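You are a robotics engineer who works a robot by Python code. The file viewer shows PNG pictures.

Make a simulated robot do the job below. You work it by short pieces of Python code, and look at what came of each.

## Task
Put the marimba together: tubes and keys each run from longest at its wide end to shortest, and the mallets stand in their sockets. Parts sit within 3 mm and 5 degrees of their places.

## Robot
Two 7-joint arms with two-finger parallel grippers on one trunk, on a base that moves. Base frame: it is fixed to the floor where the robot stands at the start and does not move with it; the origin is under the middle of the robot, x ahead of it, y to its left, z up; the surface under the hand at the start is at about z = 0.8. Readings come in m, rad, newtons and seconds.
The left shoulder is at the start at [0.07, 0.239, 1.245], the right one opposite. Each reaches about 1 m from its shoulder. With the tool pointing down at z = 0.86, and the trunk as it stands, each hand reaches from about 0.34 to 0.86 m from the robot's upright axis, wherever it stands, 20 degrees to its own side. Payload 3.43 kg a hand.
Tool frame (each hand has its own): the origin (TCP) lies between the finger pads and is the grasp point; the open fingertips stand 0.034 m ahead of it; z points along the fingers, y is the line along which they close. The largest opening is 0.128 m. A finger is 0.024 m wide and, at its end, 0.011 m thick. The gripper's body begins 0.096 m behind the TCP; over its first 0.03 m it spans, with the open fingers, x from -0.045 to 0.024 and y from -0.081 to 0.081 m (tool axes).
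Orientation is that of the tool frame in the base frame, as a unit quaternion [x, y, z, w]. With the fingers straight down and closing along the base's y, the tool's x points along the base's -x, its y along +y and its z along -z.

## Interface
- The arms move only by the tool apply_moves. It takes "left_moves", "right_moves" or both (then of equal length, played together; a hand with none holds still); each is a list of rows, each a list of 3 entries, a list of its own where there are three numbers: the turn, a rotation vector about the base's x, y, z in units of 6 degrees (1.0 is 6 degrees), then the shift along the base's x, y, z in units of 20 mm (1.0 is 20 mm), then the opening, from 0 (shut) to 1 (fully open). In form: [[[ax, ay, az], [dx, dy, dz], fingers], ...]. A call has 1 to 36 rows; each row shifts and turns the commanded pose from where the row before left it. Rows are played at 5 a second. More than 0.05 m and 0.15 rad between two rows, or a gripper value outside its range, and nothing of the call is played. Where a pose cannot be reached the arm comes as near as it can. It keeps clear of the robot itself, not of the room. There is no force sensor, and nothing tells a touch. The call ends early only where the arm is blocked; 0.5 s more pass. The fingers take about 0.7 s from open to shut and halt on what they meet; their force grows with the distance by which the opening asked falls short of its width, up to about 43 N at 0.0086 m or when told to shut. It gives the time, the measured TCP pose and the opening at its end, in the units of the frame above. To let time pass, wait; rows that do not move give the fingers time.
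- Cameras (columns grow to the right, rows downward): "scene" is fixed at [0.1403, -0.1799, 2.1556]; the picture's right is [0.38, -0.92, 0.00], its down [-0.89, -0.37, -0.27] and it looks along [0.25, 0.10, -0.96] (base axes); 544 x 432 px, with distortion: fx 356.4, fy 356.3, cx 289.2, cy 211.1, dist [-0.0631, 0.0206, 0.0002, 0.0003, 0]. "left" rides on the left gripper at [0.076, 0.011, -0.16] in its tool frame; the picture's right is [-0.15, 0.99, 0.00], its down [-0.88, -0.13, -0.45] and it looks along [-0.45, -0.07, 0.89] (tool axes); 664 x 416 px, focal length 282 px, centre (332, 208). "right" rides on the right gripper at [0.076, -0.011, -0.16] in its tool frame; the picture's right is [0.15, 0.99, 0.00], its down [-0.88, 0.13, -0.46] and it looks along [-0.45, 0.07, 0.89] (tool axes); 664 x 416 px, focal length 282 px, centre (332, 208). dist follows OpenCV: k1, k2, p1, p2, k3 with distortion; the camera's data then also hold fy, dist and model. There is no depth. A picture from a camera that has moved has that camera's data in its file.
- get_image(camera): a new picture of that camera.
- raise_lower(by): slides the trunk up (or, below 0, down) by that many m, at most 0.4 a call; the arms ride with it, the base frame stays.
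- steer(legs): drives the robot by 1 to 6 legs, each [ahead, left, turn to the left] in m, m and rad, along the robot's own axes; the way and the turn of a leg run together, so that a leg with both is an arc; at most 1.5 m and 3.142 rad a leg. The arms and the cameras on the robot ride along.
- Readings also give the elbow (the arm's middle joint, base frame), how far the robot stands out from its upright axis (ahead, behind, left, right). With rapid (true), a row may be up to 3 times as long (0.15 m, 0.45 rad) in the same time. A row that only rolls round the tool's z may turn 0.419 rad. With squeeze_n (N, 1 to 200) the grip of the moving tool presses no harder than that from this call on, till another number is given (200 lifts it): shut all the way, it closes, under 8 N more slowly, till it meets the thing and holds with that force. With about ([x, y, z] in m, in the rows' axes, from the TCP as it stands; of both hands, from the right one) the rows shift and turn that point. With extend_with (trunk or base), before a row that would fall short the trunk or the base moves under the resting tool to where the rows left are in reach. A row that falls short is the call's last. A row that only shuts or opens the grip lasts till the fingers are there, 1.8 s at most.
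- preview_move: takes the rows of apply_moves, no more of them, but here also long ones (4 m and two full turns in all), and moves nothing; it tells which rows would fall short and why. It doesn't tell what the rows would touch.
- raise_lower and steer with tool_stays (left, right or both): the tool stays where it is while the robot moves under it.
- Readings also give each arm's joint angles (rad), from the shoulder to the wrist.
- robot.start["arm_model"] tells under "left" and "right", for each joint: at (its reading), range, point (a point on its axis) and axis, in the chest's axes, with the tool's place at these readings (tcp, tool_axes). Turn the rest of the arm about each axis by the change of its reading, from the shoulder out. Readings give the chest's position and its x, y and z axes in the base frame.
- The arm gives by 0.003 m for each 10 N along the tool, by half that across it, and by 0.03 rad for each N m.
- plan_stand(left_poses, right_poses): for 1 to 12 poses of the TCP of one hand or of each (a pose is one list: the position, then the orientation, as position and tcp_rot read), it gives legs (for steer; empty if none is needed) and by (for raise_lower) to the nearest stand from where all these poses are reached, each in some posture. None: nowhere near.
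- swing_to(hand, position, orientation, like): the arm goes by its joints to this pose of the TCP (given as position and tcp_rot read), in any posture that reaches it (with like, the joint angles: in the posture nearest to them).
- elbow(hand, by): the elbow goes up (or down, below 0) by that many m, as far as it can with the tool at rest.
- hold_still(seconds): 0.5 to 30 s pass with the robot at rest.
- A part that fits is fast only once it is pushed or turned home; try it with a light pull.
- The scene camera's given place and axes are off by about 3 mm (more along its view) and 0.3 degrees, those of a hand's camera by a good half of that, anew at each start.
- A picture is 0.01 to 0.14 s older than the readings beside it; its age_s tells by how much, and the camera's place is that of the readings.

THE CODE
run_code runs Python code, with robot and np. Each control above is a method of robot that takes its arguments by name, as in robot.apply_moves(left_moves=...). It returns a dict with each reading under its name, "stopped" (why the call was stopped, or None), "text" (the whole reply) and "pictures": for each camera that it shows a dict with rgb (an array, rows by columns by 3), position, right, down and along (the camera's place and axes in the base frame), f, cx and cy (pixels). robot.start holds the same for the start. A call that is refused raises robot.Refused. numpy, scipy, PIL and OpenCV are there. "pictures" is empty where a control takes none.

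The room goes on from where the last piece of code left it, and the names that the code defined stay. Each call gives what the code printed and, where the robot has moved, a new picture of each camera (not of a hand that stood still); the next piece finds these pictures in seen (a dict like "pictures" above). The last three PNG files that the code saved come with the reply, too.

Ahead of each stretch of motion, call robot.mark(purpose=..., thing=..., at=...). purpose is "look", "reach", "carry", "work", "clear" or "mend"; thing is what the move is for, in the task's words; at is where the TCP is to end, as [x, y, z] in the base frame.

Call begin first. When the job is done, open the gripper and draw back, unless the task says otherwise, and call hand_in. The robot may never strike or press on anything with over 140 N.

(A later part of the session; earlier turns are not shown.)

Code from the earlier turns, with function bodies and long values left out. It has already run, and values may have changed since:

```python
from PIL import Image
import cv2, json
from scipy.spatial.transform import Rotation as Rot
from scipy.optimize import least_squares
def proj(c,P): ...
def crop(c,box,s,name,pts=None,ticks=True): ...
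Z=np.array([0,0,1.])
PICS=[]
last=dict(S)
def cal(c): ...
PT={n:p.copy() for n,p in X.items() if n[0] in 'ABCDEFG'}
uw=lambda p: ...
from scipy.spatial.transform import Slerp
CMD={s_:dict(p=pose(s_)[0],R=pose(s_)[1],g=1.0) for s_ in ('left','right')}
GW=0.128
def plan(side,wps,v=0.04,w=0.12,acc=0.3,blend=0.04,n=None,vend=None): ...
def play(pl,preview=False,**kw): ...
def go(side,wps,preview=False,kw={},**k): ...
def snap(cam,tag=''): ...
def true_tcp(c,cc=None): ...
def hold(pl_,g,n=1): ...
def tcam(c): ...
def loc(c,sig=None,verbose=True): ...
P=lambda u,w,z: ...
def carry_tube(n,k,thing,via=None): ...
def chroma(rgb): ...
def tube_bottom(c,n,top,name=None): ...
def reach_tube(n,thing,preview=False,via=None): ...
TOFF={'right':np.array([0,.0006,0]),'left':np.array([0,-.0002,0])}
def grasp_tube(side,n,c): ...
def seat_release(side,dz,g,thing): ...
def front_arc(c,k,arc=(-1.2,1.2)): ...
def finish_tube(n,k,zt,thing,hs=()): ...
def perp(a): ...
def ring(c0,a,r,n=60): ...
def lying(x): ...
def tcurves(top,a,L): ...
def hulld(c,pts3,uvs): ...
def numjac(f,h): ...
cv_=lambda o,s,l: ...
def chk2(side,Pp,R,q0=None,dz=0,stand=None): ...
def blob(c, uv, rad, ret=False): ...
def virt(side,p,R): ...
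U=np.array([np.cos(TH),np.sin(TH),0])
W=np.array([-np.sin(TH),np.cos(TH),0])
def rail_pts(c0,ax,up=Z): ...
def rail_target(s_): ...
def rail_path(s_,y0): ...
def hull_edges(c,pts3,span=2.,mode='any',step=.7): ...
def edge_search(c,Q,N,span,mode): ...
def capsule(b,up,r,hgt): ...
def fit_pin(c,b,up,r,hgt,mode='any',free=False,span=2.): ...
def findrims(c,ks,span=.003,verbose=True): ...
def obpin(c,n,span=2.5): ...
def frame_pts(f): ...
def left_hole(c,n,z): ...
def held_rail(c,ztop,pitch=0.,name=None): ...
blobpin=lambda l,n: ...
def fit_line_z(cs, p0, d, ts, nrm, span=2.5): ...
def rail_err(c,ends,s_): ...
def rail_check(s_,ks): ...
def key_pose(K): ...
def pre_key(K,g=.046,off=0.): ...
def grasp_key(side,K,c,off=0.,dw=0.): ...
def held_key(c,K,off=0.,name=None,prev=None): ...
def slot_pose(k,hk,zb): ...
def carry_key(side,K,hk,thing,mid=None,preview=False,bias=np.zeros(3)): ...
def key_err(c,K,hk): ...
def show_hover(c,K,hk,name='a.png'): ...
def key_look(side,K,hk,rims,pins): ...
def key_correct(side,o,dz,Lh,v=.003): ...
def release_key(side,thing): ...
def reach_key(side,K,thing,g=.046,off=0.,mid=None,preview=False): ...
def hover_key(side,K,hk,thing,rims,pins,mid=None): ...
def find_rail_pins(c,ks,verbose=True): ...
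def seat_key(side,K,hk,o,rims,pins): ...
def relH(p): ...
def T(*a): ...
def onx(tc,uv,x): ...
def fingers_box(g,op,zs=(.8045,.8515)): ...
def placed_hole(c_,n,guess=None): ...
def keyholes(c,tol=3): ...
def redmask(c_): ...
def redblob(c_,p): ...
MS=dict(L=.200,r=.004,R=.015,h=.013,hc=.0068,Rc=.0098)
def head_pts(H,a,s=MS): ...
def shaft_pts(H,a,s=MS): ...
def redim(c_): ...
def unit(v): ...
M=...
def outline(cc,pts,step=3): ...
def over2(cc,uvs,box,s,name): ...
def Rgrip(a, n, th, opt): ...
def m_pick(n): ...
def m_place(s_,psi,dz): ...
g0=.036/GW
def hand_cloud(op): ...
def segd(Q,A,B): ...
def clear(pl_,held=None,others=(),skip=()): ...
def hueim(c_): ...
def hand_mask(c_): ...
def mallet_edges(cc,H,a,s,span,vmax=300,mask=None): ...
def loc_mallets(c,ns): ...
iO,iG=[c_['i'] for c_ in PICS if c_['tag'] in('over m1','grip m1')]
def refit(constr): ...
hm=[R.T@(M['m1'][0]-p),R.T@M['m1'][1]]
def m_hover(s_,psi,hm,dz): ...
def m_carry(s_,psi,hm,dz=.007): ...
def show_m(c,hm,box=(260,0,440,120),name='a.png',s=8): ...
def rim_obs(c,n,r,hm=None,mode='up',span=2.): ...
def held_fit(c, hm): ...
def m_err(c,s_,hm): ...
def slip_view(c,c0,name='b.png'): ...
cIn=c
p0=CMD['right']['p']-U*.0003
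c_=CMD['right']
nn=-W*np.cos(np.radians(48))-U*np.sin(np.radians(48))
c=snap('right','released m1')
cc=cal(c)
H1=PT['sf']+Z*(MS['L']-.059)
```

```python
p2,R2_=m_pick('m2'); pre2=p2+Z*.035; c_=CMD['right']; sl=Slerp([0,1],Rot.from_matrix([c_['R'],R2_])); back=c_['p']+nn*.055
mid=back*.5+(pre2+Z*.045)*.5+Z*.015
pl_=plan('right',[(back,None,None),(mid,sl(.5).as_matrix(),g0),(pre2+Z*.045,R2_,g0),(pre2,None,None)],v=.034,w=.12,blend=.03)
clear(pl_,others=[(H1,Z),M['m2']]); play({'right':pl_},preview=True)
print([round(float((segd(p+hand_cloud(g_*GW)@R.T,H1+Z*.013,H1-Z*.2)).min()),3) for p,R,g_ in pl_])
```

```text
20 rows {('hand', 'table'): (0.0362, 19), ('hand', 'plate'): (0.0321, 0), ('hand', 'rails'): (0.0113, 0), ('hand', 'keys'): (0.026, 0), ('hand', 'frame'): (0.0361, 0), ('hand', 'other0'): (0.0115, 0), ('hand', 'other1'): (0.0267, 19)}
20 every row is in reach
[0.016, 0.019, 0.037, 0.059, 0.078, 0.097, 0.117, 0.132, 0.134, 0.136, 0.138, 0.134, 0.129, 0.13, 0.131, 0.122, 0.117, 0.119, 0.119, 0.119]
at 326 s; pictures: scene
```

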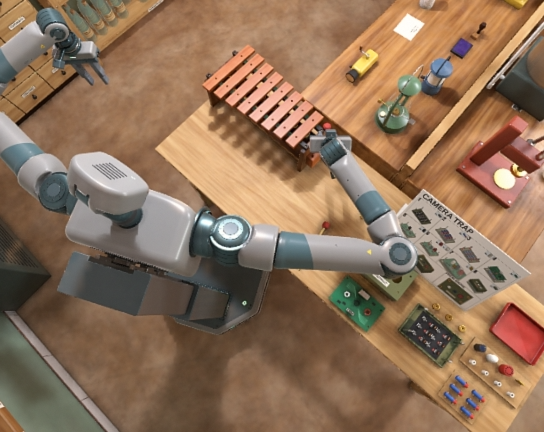

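```python
robot.mark(purpose='reach',thing='second mallet',at=p2.tolist()); play({'right':pl_})
c=snap('right','over m2'); loc_mallets(c,['m2']); cc=cal(c)
over2(cc,[outline(cc,fn(*M['m2'])) for fn in (head_pts,shaft_pts)],(230,40,430,300),4,'a.png')
p,R=true_tcp(c); tip=p+R@(TOFF['right']+[0,0,.034]); tipc=CMD['right']['p']+CMD['right']['R'][:,2]*.034
print('tip-cmd',(tip-tipc)*1000,'rot',Rot.from_matrix(R@R2_.T).as_rotvec()*1000)
```

```text
right at [ 0.4656 -0.1843  0.8698] err mm [0.1 0.6 1.2] rot mrad [ 2.6  0.9 -2.1] grip 0.0361 q [0.937, 1.398, -1.456, 1.888, -1.269, 1.728, -2.407] elb [0.3774, -0.3728, 1.1829] ch [0.1453, 0.2571, 1.2424]
loc [ 0.1 -0.9  0.   0.2  0.2  0.3] rms px 0.34 SIGP [0.0008 0.0008 0.0008 0.001  0.001  0.001 ]
tip-cmd [0.1031 0.1379 0.987 ] rot [ 3.1779  4.6628 -1.7493]
at 331 s; pictures: scene, right, a.png
```

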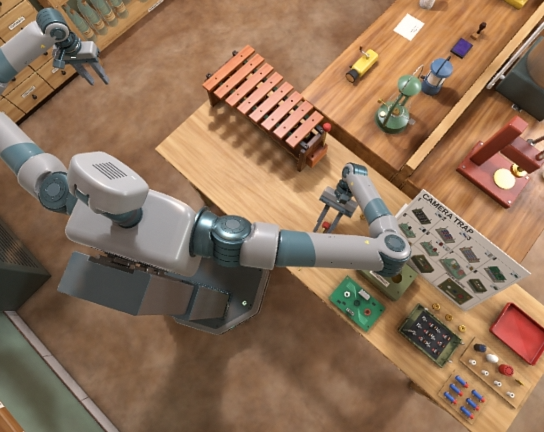

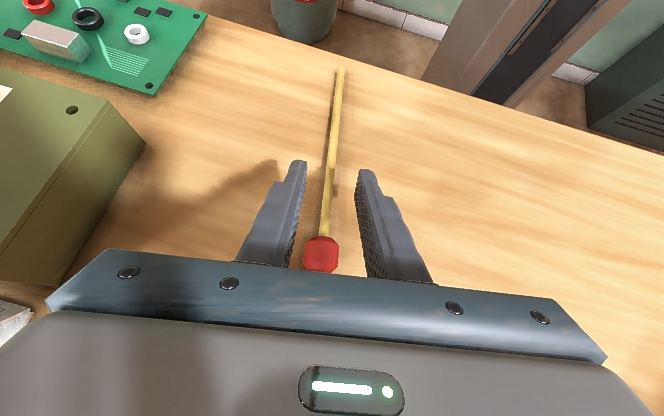

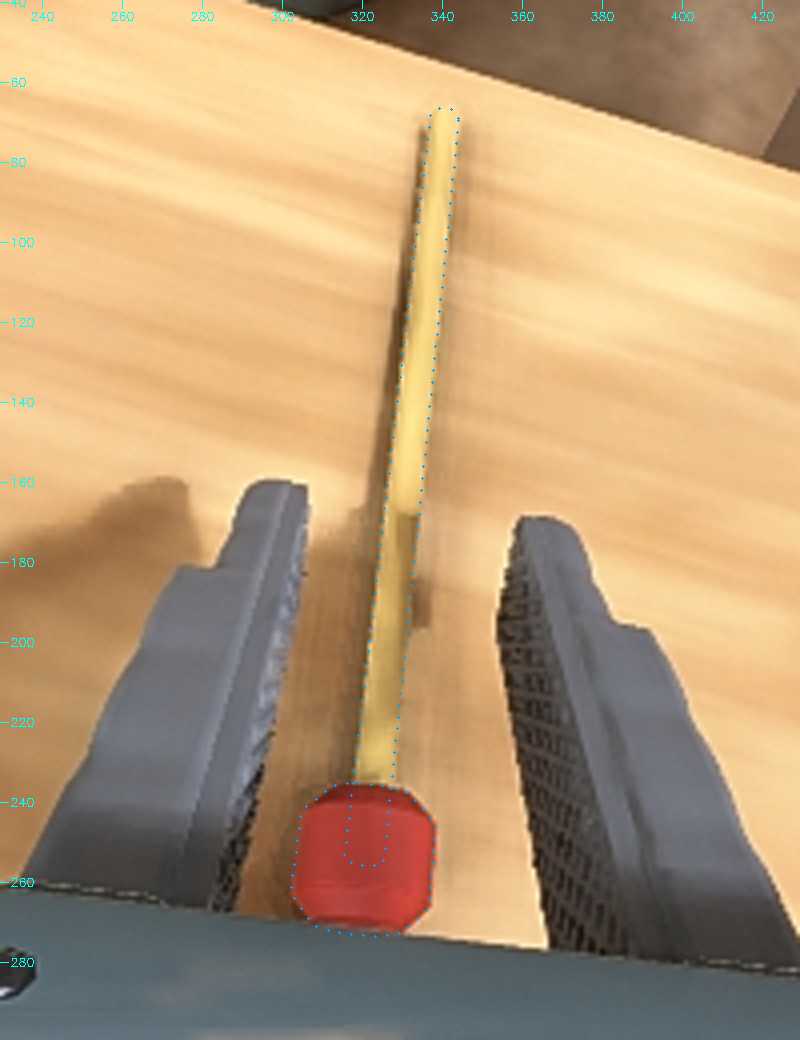

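```python
g=p2-(tip-tipc)*[1,1,.3]
pl_=plan('right',[(g,R2_,.022/GW)],v=.012,acc=.4)
play({'right':hold(hold(pl_,pl_[-1][2]),0.)},squeeze_n=14)
c=snap('right','grip m2'); print(c['grip']); cG2=c
# the mallet still rests on the bench: fit its place in the bench plane
H,a=M['m2']; cc=cal(c); side_=unit(np.cross(Z,a)); x=np.zeros(3)
mk=lambda x:[H+side_*x[0]+unit(a*[1,1,0])*x[2],unit(a+side_*(x[0]-x[1])/.2)]
for sp in (2.5,1.5):
    E,w_,N=hull_edges(hueim(cc),shaft_pts(*mk(x)),sp,'down',.5); E=E[(w_>.3)&(E[:,1]<158)]
    f=lambda x:np.r_[hulld(cc,shaft_pts(*mk(x)),E),x/[.003,.003,.0003]]
    x=least_squares(f,x,jac=lambda x:np.stack([(f(x+d)-f(x-d))/2e-4 for d in np.eye(3)*1e-4],1),x_scale=1e-3,loss='soft_l1',f_scale=.4,max_nfev=8).x
print(x*1000); p,R=true_tcp(c); Mg=mk(x); hm2=[R.T@(Mg[0]-p),R.T@Mg[1]]; print(hm2[0]*1000,hm2[1],(hm2[0]-hm2[1]*MS['L'])*1000,'corner z',(p+R@[-.012,0,.034])[2]-.8005)
tc=dict(tcam(c),rgb=c['rgb']); over2(tc,[outline(tc,fn(*hm2)) for fn in (head_pts,shaft_pts)],(290,20,380,280),4.5,'a.png'); slip_view(c,PICS[iG])
pl_,hov=m_carry('sn',42,hm2); clear(pl_,held=hm2,others=[(H1,Z)]); play({'right':pl_},preview=True)
print(np.round([uw(p+R@(hm2[0]-hm2[1]*MS['L'])) for p,R,_ in pl_],3).tolist())
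```

```text
right at [ 0.4652 -0.1848  0.8339] err mm [-0.2  0.2  0.6] rot mrad [ 0.3  5.5 -3.1] grip 0.0064 q [0.927, 1.358, -1.524, 1.831, -1.3, 1.663, -2.442] elb [0.3912, -0.3676, 1.1715] ch [0.1459, 0.2574, 1.2422]
0.0064
[-1.3663 -0.6858 -0.5613]
[-32.5225   0.0338  -4.9495] [-0.6378  0.0002 -0.7703] [ 96.5282  -0.0148 150.9155] corner z 0.002275750239977281
22 rows {('hand', 'table'): (0.0023, 0), ('hand', 'other0'): (0.0327, 21), ('mallet', 'table'): (0.0027, 0), ('mallet', 'block'): (0.007, 21), ('mallet', 'plate'): (0.0176, 21), ('mallet', 'rails'): (0.0126, 21), ('mallet', 'frame'): (0.0256, 21)}
22 every row is in reach
[[0.328, -0.05, 0.806], [0.328, -0.05, 0.818], [0.328, -0.05, 0.839], [0.331, -0.047, 0.861], [0.344, -0.041, 0.866], [0.36, -0.032, 0.871], [0.377, -0.022, 0.875], [0.395, -0.011, 0.881], [0.415, 0.001, 0.887], [0.436, 0.014, 0.895], [0.458, 0.028, 0.903], [0.481, 0.044, 0.911], [0.506, 0.061, 0.915], [0.532, 0.081, 0.916], [0.558, 0.101, 0.919], [0.585, 0.122, 0.923], [0.612, 0.144, 0.929], [0.639, 0.166, 0.936], [0.664, 0.188, 0.944], [0.671, 0.194, 0.934], [0.671, 0.194, 0.922], [0.671, 0.194, 0.917]]
at 334 s; pictures: scene, right, a.png, b.png
```

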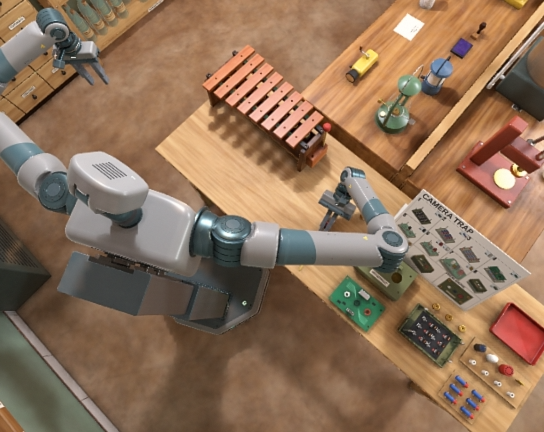

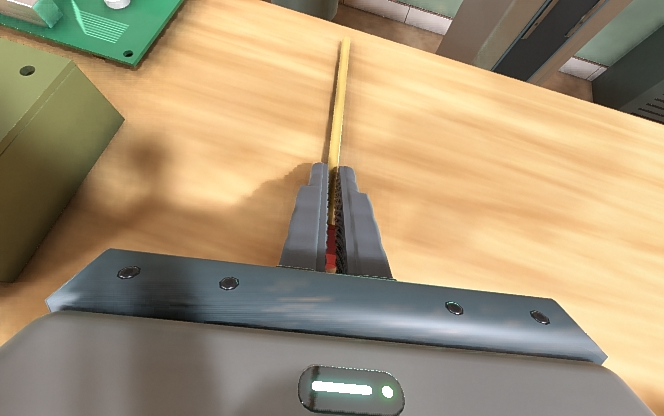

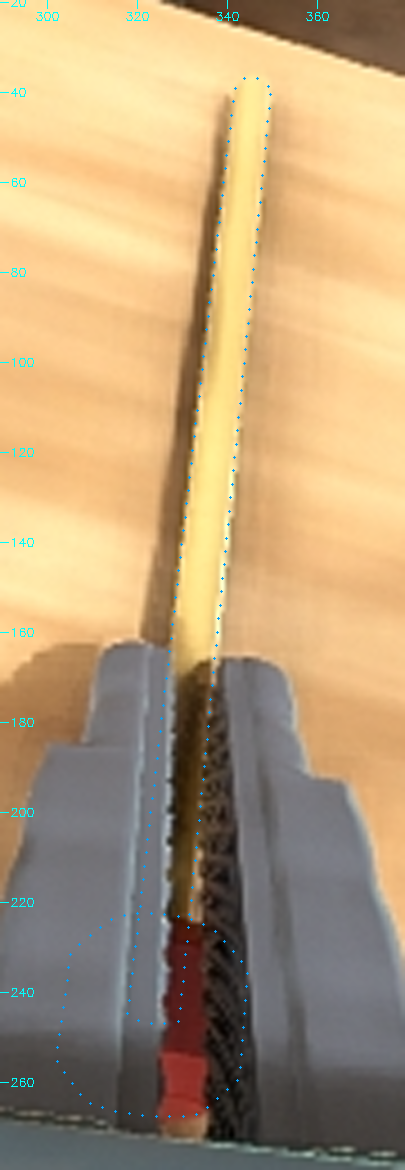

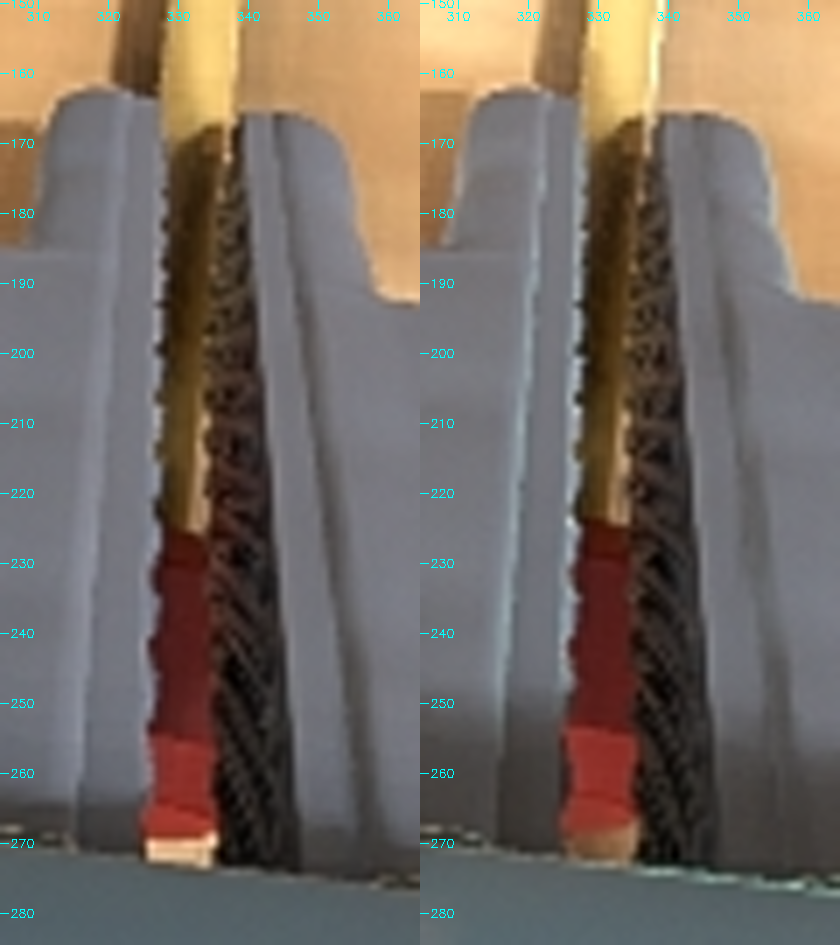

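```python
robot.mark(purpose='carry',thing='second mallet',at=(hov-Z*.066).tolist()); play({'right':pl_})
c=snap('right','hover sn'); cH=c
print(rim_obs(c,'sn',.0046,hm2,span=2.5),rim_obs(c,'pen',.0035),rim_obs(c,'pef',.0035)); loc(c)
h2=held_fit(c,hm2); e,a_=m_err(c,'sn',hm2); m_err(c,'sn',h2); show_m(c,hm2,(315,15,375,65),s=22); slip_view(c,cG2)
```

```text
right at [ 0.6763 -0.0539  1.0946] err mm [-1.5  1.4 -0.7] rot mrad [-0.4  1.6  2.5] grip 0.0064 q [1.206, 1.552, -1.073, 2.429, -1.84, 1.066, -2.55] elb [0.335, -0.3902, 1.2427] ch [0.1455, 0.2575, 1.2422]
(array([0.04, 0.07]), 38, np.float64(-0.06), np.float64(0.19)) (array([0.12, 0.11]), 38, np.float64(0.06), np.float64(0.2)) (array([0.18, 0.12]), 34, np.float64(-0.39), np.float64(0.32))
loc [ 0.  -0.1  0.   0.   0.  -0. ] n 3 rms 0.03 {}
held shift mm (tail y, tail pitch, grip y) [-0.29 -1.33 -0.01]
tail-socket (u,w,z) [-1.12  0.12  6.97] lean mrad (u,w) [2.4 0.2]
tail-socket (u,w,z) [-1.78 -1.07  6.98] lean mrad (u,w) [6.7 8. ]
at 338 s; pictures: scene, right, a.png, b.png
```

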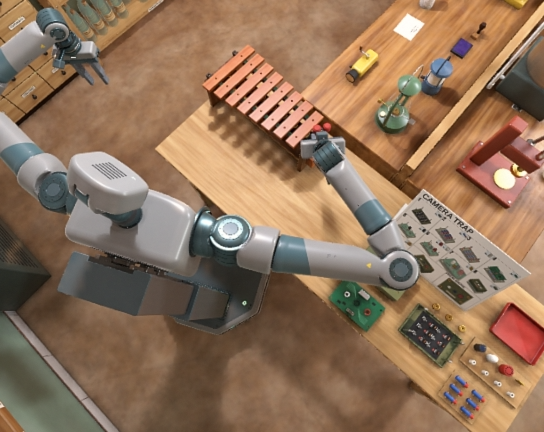

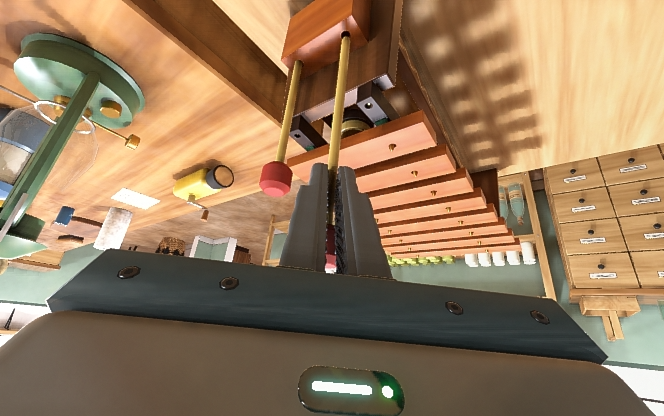

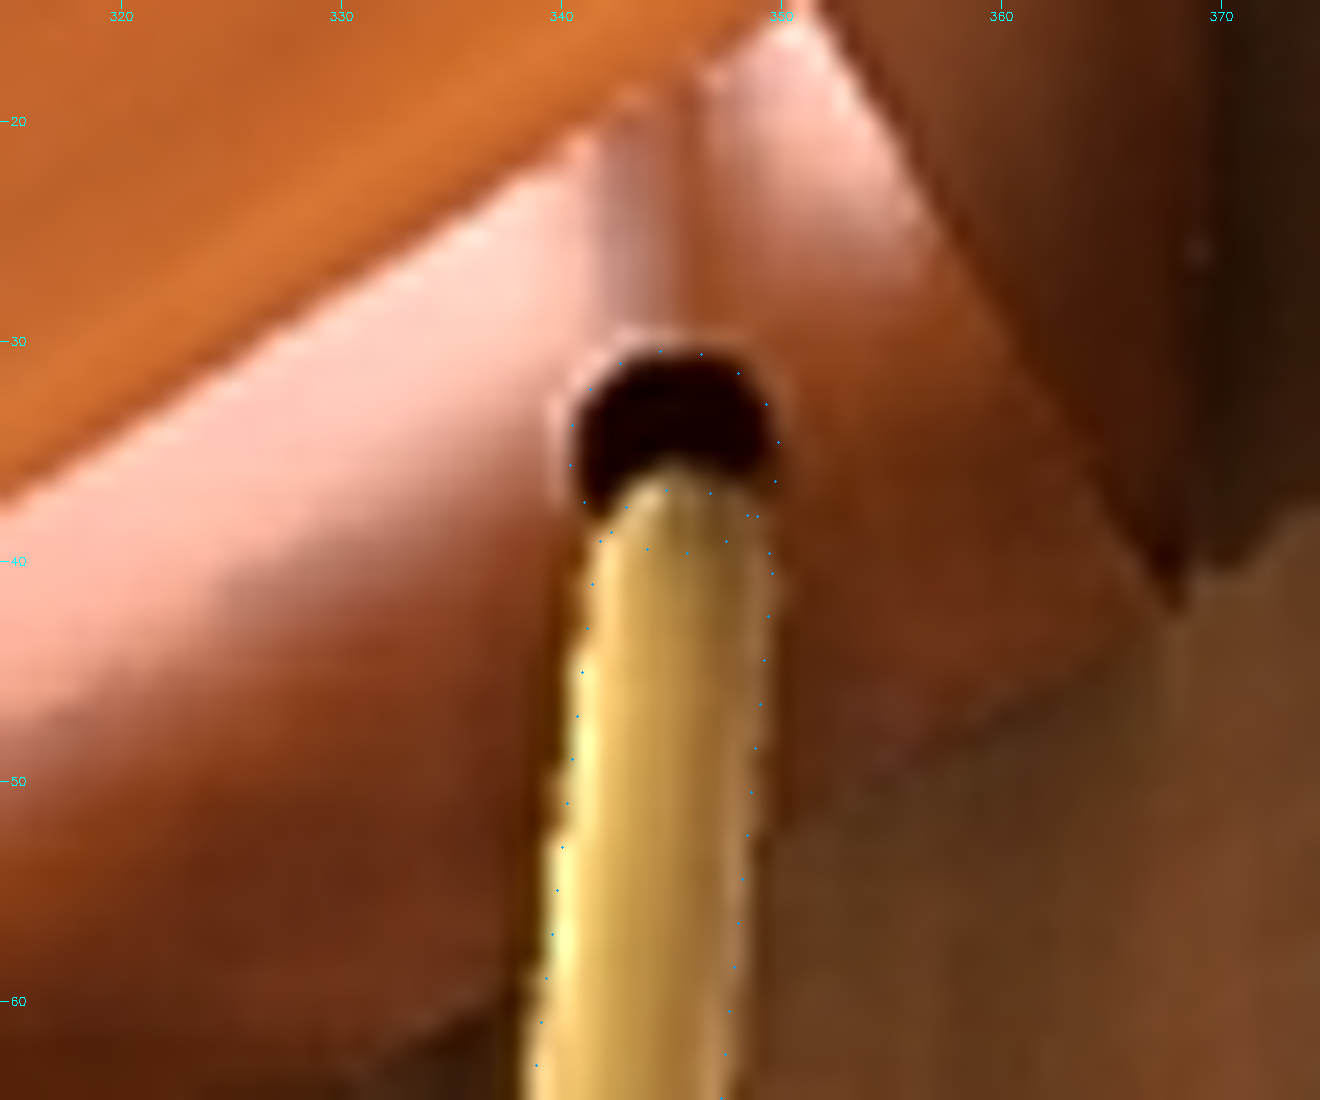

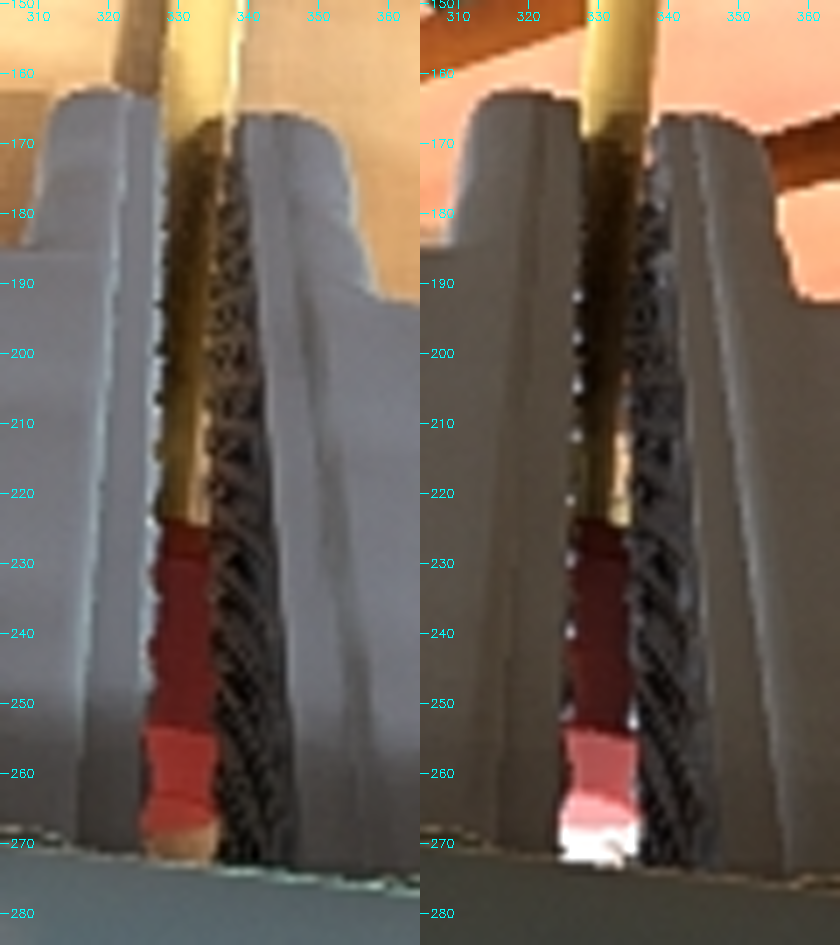

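```python
p0=CMD['right']['p']+U*.0009+W*.0004
go('right',[(p0-Z*.003,None,None),(p0-Z*.019,None,None)],v=.004,acc=.6,blend=.001)
c=snap('right','in sn'); cIn=c; print(rim_obs(c,'pen',.0035),rim_obs(c,'pef',.0035)); loc(c); m_err(c,'sn',hm2)
show_m(c,hm2,(315,25,375,75),s=18); slip_view(c,cH)
```

```text
right at [ 0.6785 -0.0553  1.0755] err mm [-0.2 -0.1 -0.8] rot mrad [-0.2  3.6  0.8] grip 0.0064 q [1.164, 1.555, -1.103, 2.426, -1.897, 1.019, -2.539] elb [0.3353, -0.3909, 1.2428] ch [0.1457, 0.2576, 1.2422]
(array([-0.51, -0.61]), 44, np.float64(-0.34), np.float64(0.34)) (array([-0.93, -1.17]), 35, np.float64(-0.46), np.float64(0.34))
loc [-0.   0.5  0.1 -0.2  0.  -0. ] n 2 rms 0.17 {}
tail-socket (u,w,z) [  0.52  -0.26 -13.02] lean mrad (u,w) [4.4 0.6]
at 340 s; pictures: scene, right, a.png, b.png
```

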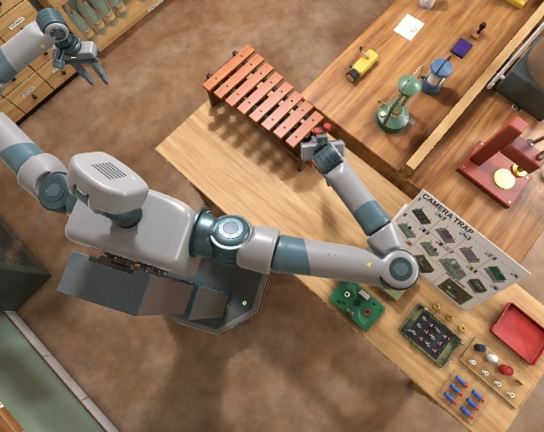

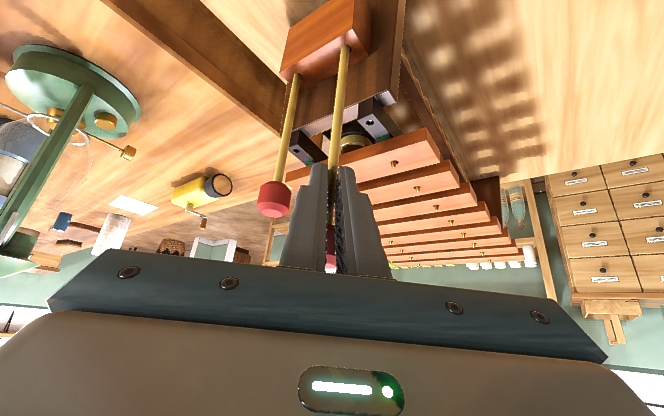

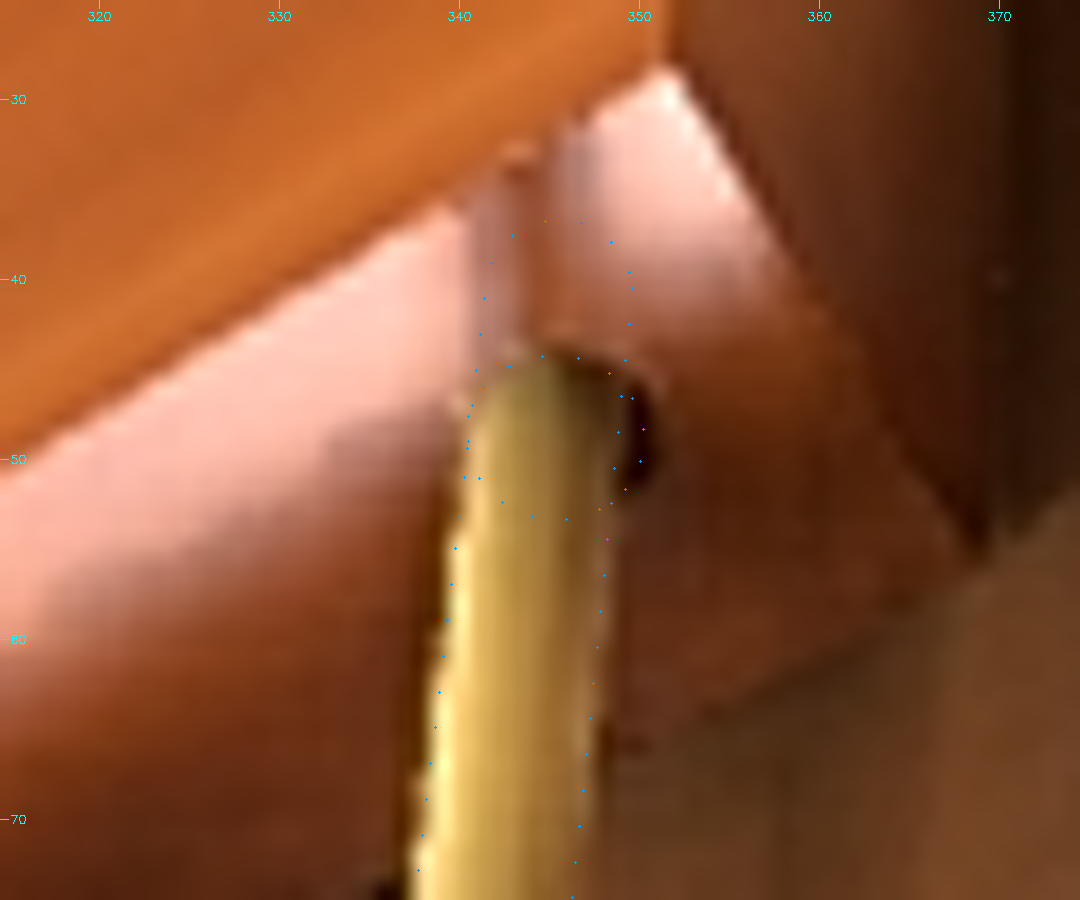

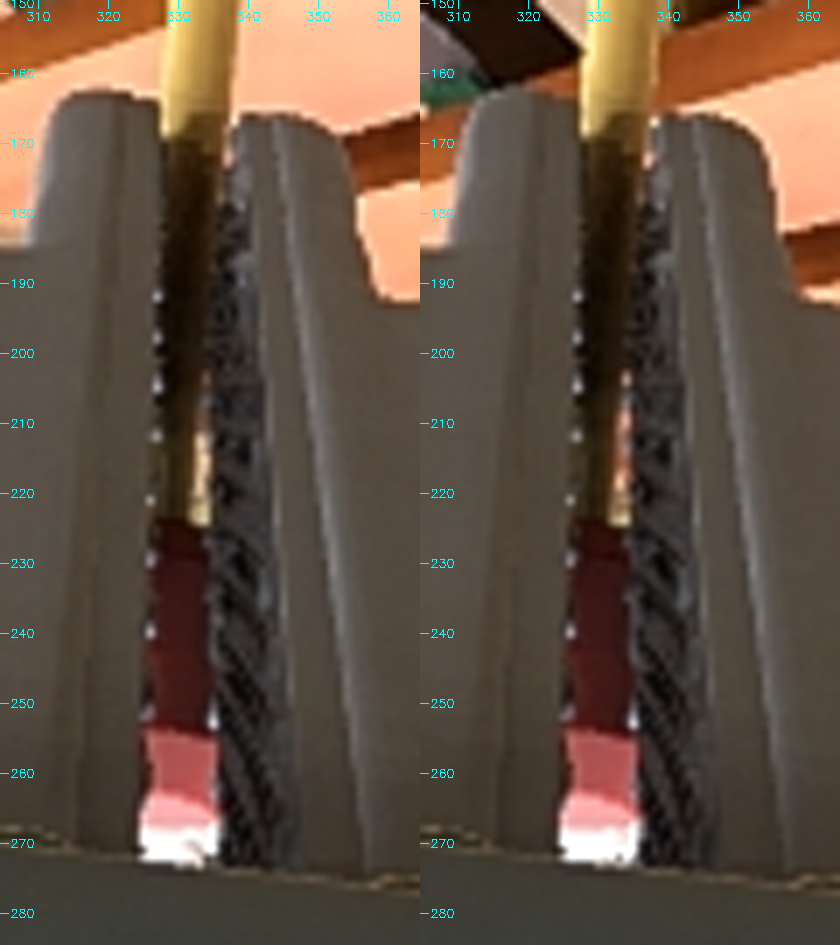

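```python
p0=CMD['right']['p']-U*.0005+W*.0005
go('right',[(p0-Z*.050,None,None)],v=.008,acc=.4,kw=dict(squeeze_n=9))
c=snap('right','down sn'); print(rim_obs(c,'pen',.0035,span=2.5),rim_obs(c,'pef',.0035,span=2.5)); loc(c); m_err(c,'sn',hm2)
show_m(c,hm2,(260,30,420,200),s=7); slip_view(c,cIn)
```

```text
right at [ 0.6774 -0.0541  1.0291] err mm [-1.   0.5  2.8] rot mrad [ 2.1 -0.4  3.4] grip 0.0064 q [1.066, 1.55, -1.173, 2.424, -2.059, 0.92, -2.485] elb [0.3358, -0.391, 1.2352] ch [0.1445, 0.2574, 1.2428]
(array([0.37, 0.55]), 44, np.float64(-0.29), np.float64(0.26)) (array([0.25, 0.27]), 34, np.float64(-0.58), np.float64(0.44))
loc [ 0.  -0.2 -0.1  0.1  0.  -0. ] n 2 rms 0.08 {}
tail-socket (u,w,z) [  0.39   1.   -59.22] lean mrad (u,w) [ 1.3 -0.7]
at 342 s; pictures: scene, right, a.png, b.png
```

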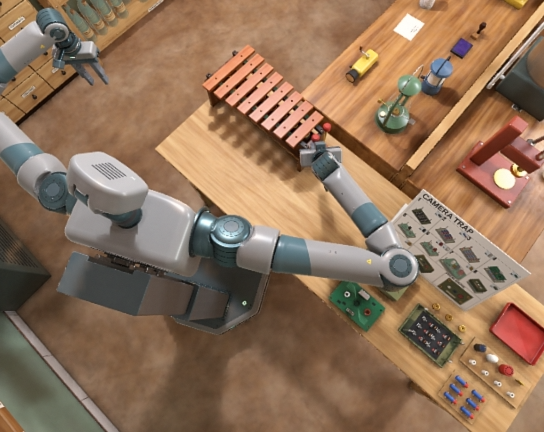

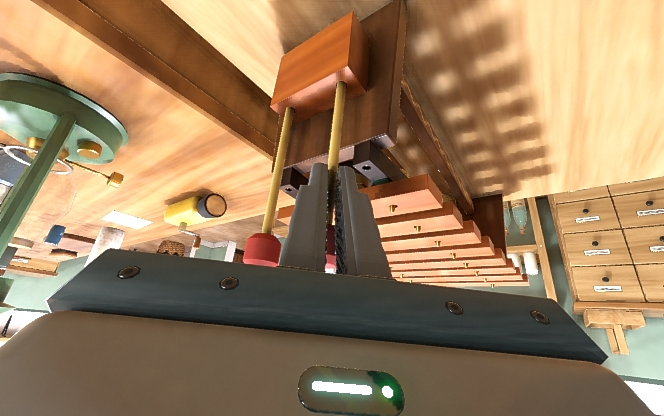

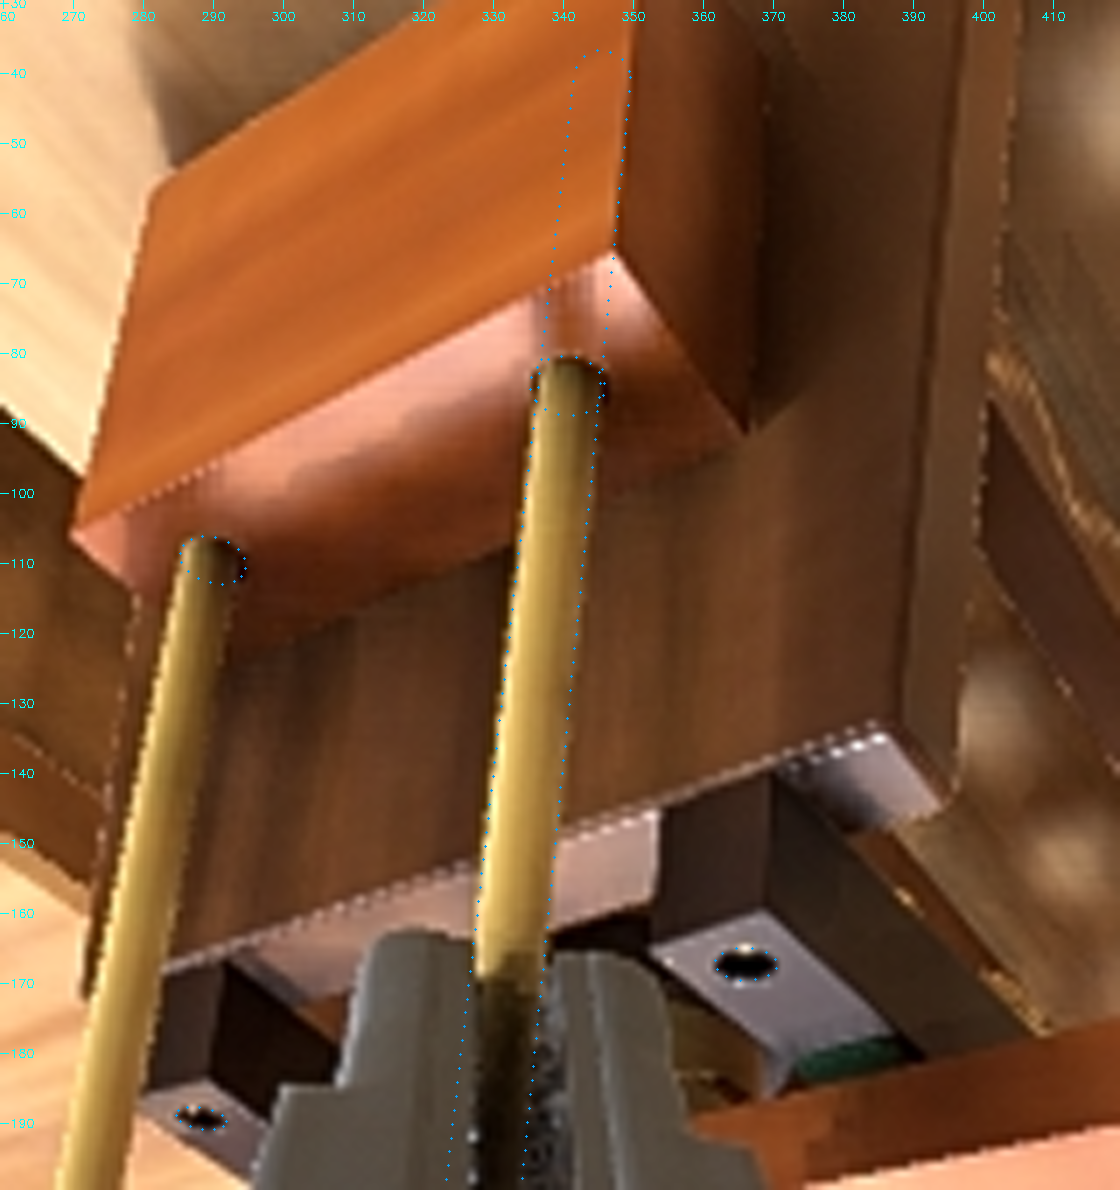

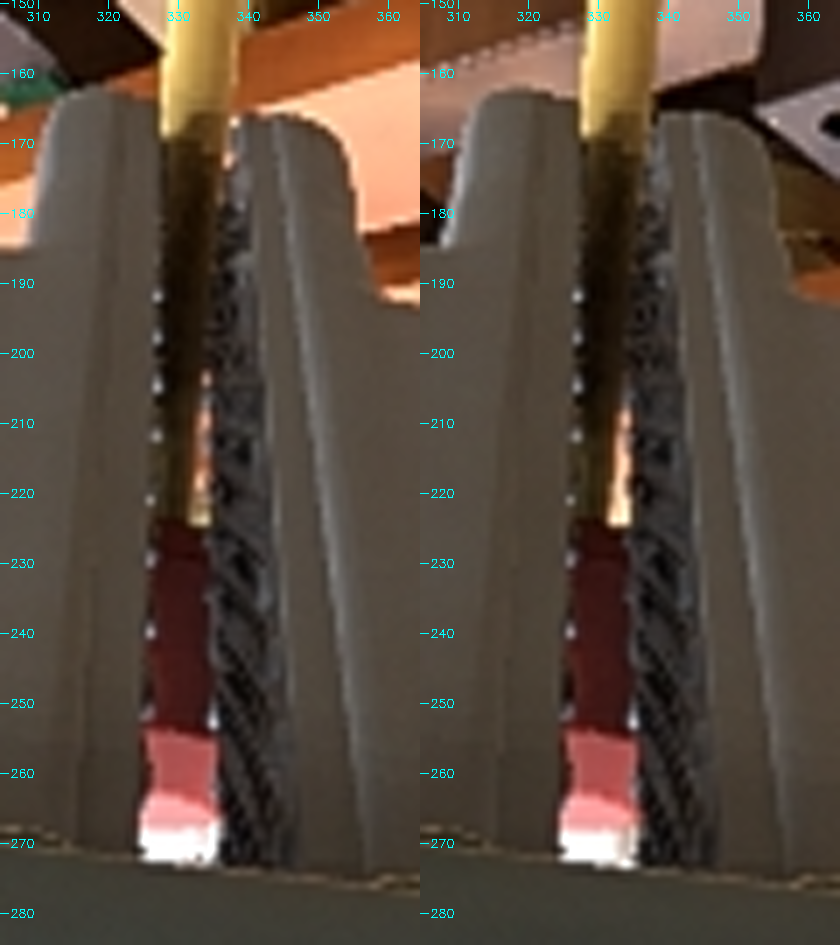

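```python
c_=CMD['right']; nn=-W*np.cos(np.radians(38))-U*np.sin(np.radians(38)); fin=P(.60,.0,1.08)
robot.mark(purpose='clear',thing='second mallet',at=fin.tolist())
play({'right':[(c_['p']+Z*.0028,c_['R'],.032/GW)]})
c=snap('right','released m2'); rim_obs(c,'pen',.0035,span=2.5); loc(c); cc=cal(c); H2=PT['sn']+Z*(MS['L']-.059)
over2(cc,[outline(cc,fn(H_,Z)) for H_ in (H1,H2) for fn in (head_pts,shaft_pts)],(230,60,400,285),5,'a.png')
c_=CMD['right']
pl_=plan('right',[(c_['p']+nn*.04,None,None),(fin,None,.05/GW)],v=.03,blend=.015)
clear(pl_,others=[(H1,Z),(H2,Z)]); play({'right':pl_},preview=True); print(chk2('right',fin,c_['R'],last['right_joint angles']))
```

```text
right at [ 0.6774 -0.0543  1.0293] err mm [-1.   0.3  0.2] rot mrad [ 2.1 -0.4  3.4] grip 0.0318 q [1.066, 1.552, -1.171, 2.426, -2.058, 0.922, -2.485] elb [0.3345, -0.3899, 1.2391] ch [0.1447, 0.2578, 1.2436]
loc [-0.  -0.1 -0.   0.1 -0.  -0. ] n 1 rms 0.05 {}
10 rows {('hand', 'plate'): (0.034, 0), ('hand', 'rails'): (0.0132, 0), ('hand', 'keys'): (0.0272, 0), ('hand', 'frame'): (0.0383, 0), ('hand', 'other0'): (0.0322, 0), ('hand', 'other1'): (0.0104, 0)}
10 every row is in reach
(array([ 0.2 ,  2.38, -1.02,  2.37, -2.35, -0.18, -2.27]), np.float64(0.0001), 'elb', array([ 0.235, -0.29 ,  1.536]), 'wr', array([ 0.432, -0.275,  1.262]))
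at 343 s; pictures: scene, right, a.png
```

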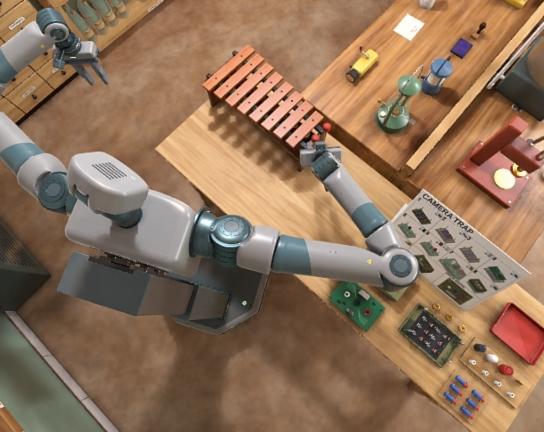

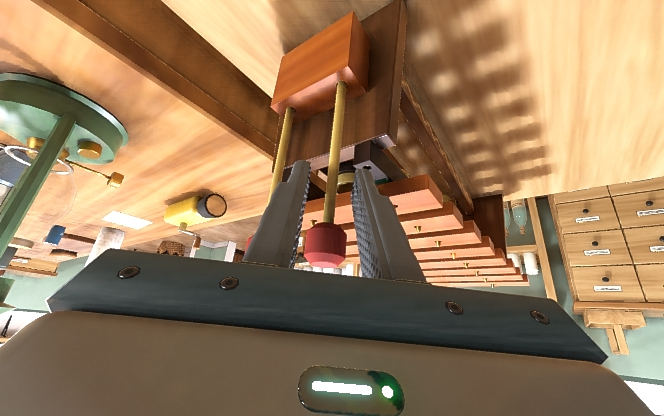

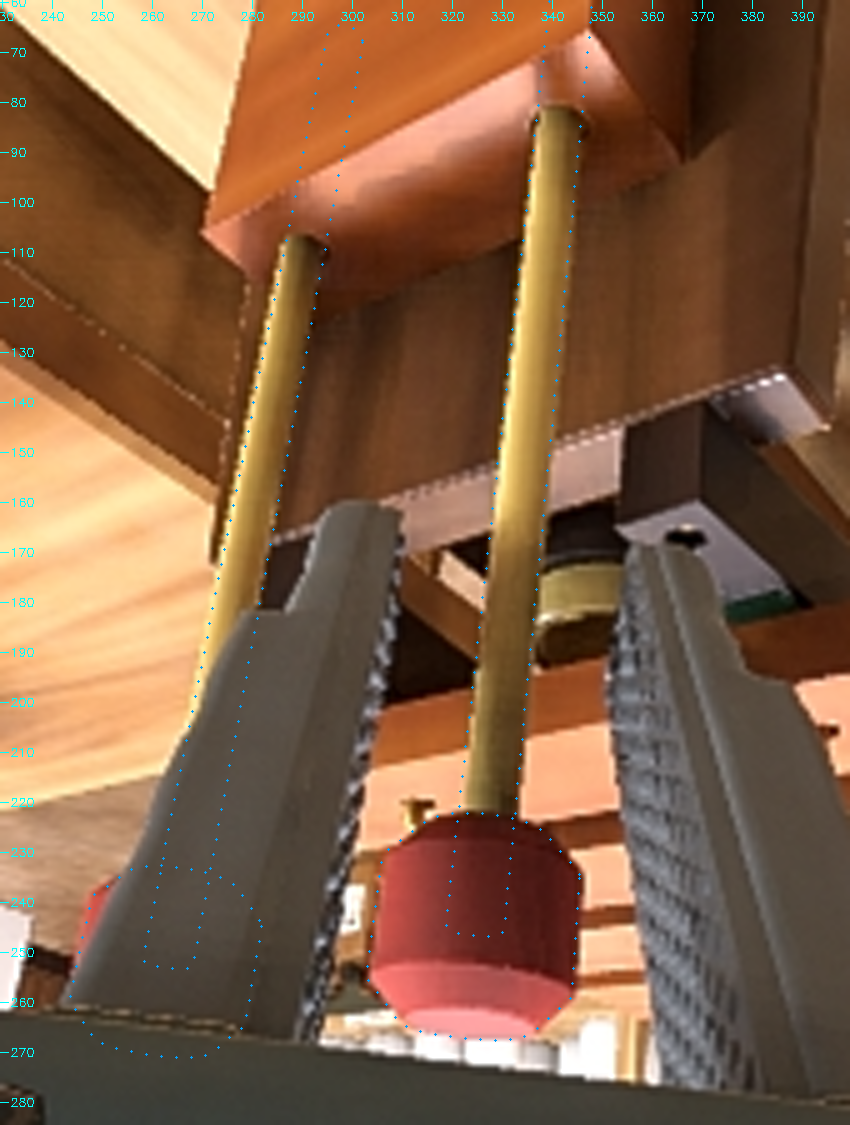

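```python
for th,psi,fin in ((15,50,P(.60,.02,1.09)),(15,60,P(.60,.0,1.10)),(20,55,P(.62,.02,1.10))):
    Rf=Rgrip(Z,-W*np.cos(np.radians(psi))-U*np.sin(np.radians(psi)),th,'C')
    pl_=plan('right',[(c_['p']+nn*.04,None,None),(fin,Rf,.06/GW)],v=.03,blend=.015); q=np.array(last['right_joint angles']); qs=[]
    for p,R,_ in pl_: q=chk2('right',p,R,q)[0]; qs.append(q)
    qs=np.array(qs); print(th,psi,qs[-1],qs.min(0),qs.max(0))
    clear(pl_,others=[(H1,Z),(H2,Z)]); play({'right':pl_},preview=True)
```

```text
15 50 [ 1.1   1.8  -0.95  2.34 -1.47  1.37 -2.78] [ 1.04  1.55 -1.2   2.34 -2.07  0.84 -2.78] [ 1.1   1.8  -0.95  2.46 -1.47  1.37 -2.49]
10 rows {('hand', 'plate'): (0.0339, 0), ('hand', 'rails'): (0.0132, 0), ('hand', 'keys'): (0.0271, 0), ('hand', 'frame'): (0.0382, 0), ('hand', 'other0'): (0.0321, 0), ('hand', 'other1'): (0.0103, 0)}
10 every row is in reach
15 60 [ 1.11  1.84 -0.94  2.34 -1.48  1.39 -2.64] [ 1.04  1.55 -1.2   2.34 -2.07  0.85 -2.64] [ 1.11  1.84 -0.94  2.47 -1.48  1.39 -2.49]
11 rows {('hand', 'plate'): (0.0339, 0), ('hand', 'rails'): (0.0132, 0), ('hand', 'keys'): (0.027, 0), ('hand', 'frame'): (0.0382, 0), ('hand', 'other0'): (0.032, 0), ('hand', 'other1'): (0.0102, 0)}
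11 every row is in reach
20 55 [ 1.12  1.81 -0.96  2.33 -1.52  1.31 -2.71] [ 1.04  1.55 -1.2   2.33 -2.07  0.84 -2.71] [ 1.12  1.81 -0.96  2.46 -1.52  1.31 -2.49]
10 rows {('hand', 'plate'): (0.0339, 0), ('hand', 'rails'): (0.0132, 0), ('hand', 'keys'): (0.0271, 0), ('hand', 'frame'): (0.0382, 0), ('hand', 'other0'): (0.0321, 0), ('hand', 'other1'): (0.0103, 0)}
10 every row is in reach
at 343 s; pictures: scene
```

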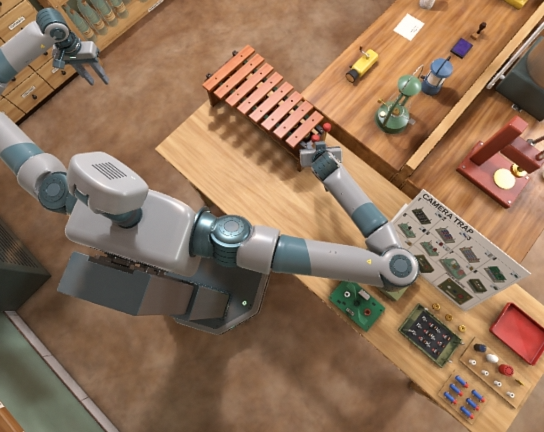

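```python
robot.mark(purpose='clear',thing='second mallet',at=fin.tolist()); play({'right':pl_})
c=snap('right','final'); cS=snap('scene','final'); cc=cal(c)
print(rim_obs(c,'pen',.0035,span=2.5),rim_obs(c,'pef',.0035,span=2.5))
im=np.rot90(cv2.resize(c['rgb'][40:300,250:600],None,fx=4,fy=4,interpolation=cv2.INTER_CUBIC),2); Image.fromarray(im.copy()).save('a.png')
crop(cS,(185,30,355,190),7,'b.png')
S0_=PICS[0]; Image.fromarray(np.hstack([cv2.resize(x['rgb'][:, 270:],None,fx=2.6,fy=2.6,interpolation=cv2.INTER_CUBIC) for x in (S0_,cS)])).save('c.png')
```

```text
right at [ 0.5903 -0.1911  1.0989] err mm [ 0.3  0.6 -1.1] rot mrad [6.1 7.  7.8] grip 0.0598 q [1.147, 1.822, -0.965, 2.332, -1.496, 1.318, -2.723] elb [0.2285, -0.3956, 1.2939] ch [0.1445, 0.2575, 1.2437]
(array([-1.67, -1.24]), 23, np.float64(-0.55), np.float64(0.73)) (array([-1.83, -1.  ]), 24, np.float64(-0.48), np.float64(0.31))
at 346 s; pictures: scene, right, a.png, b.png, c.png
```

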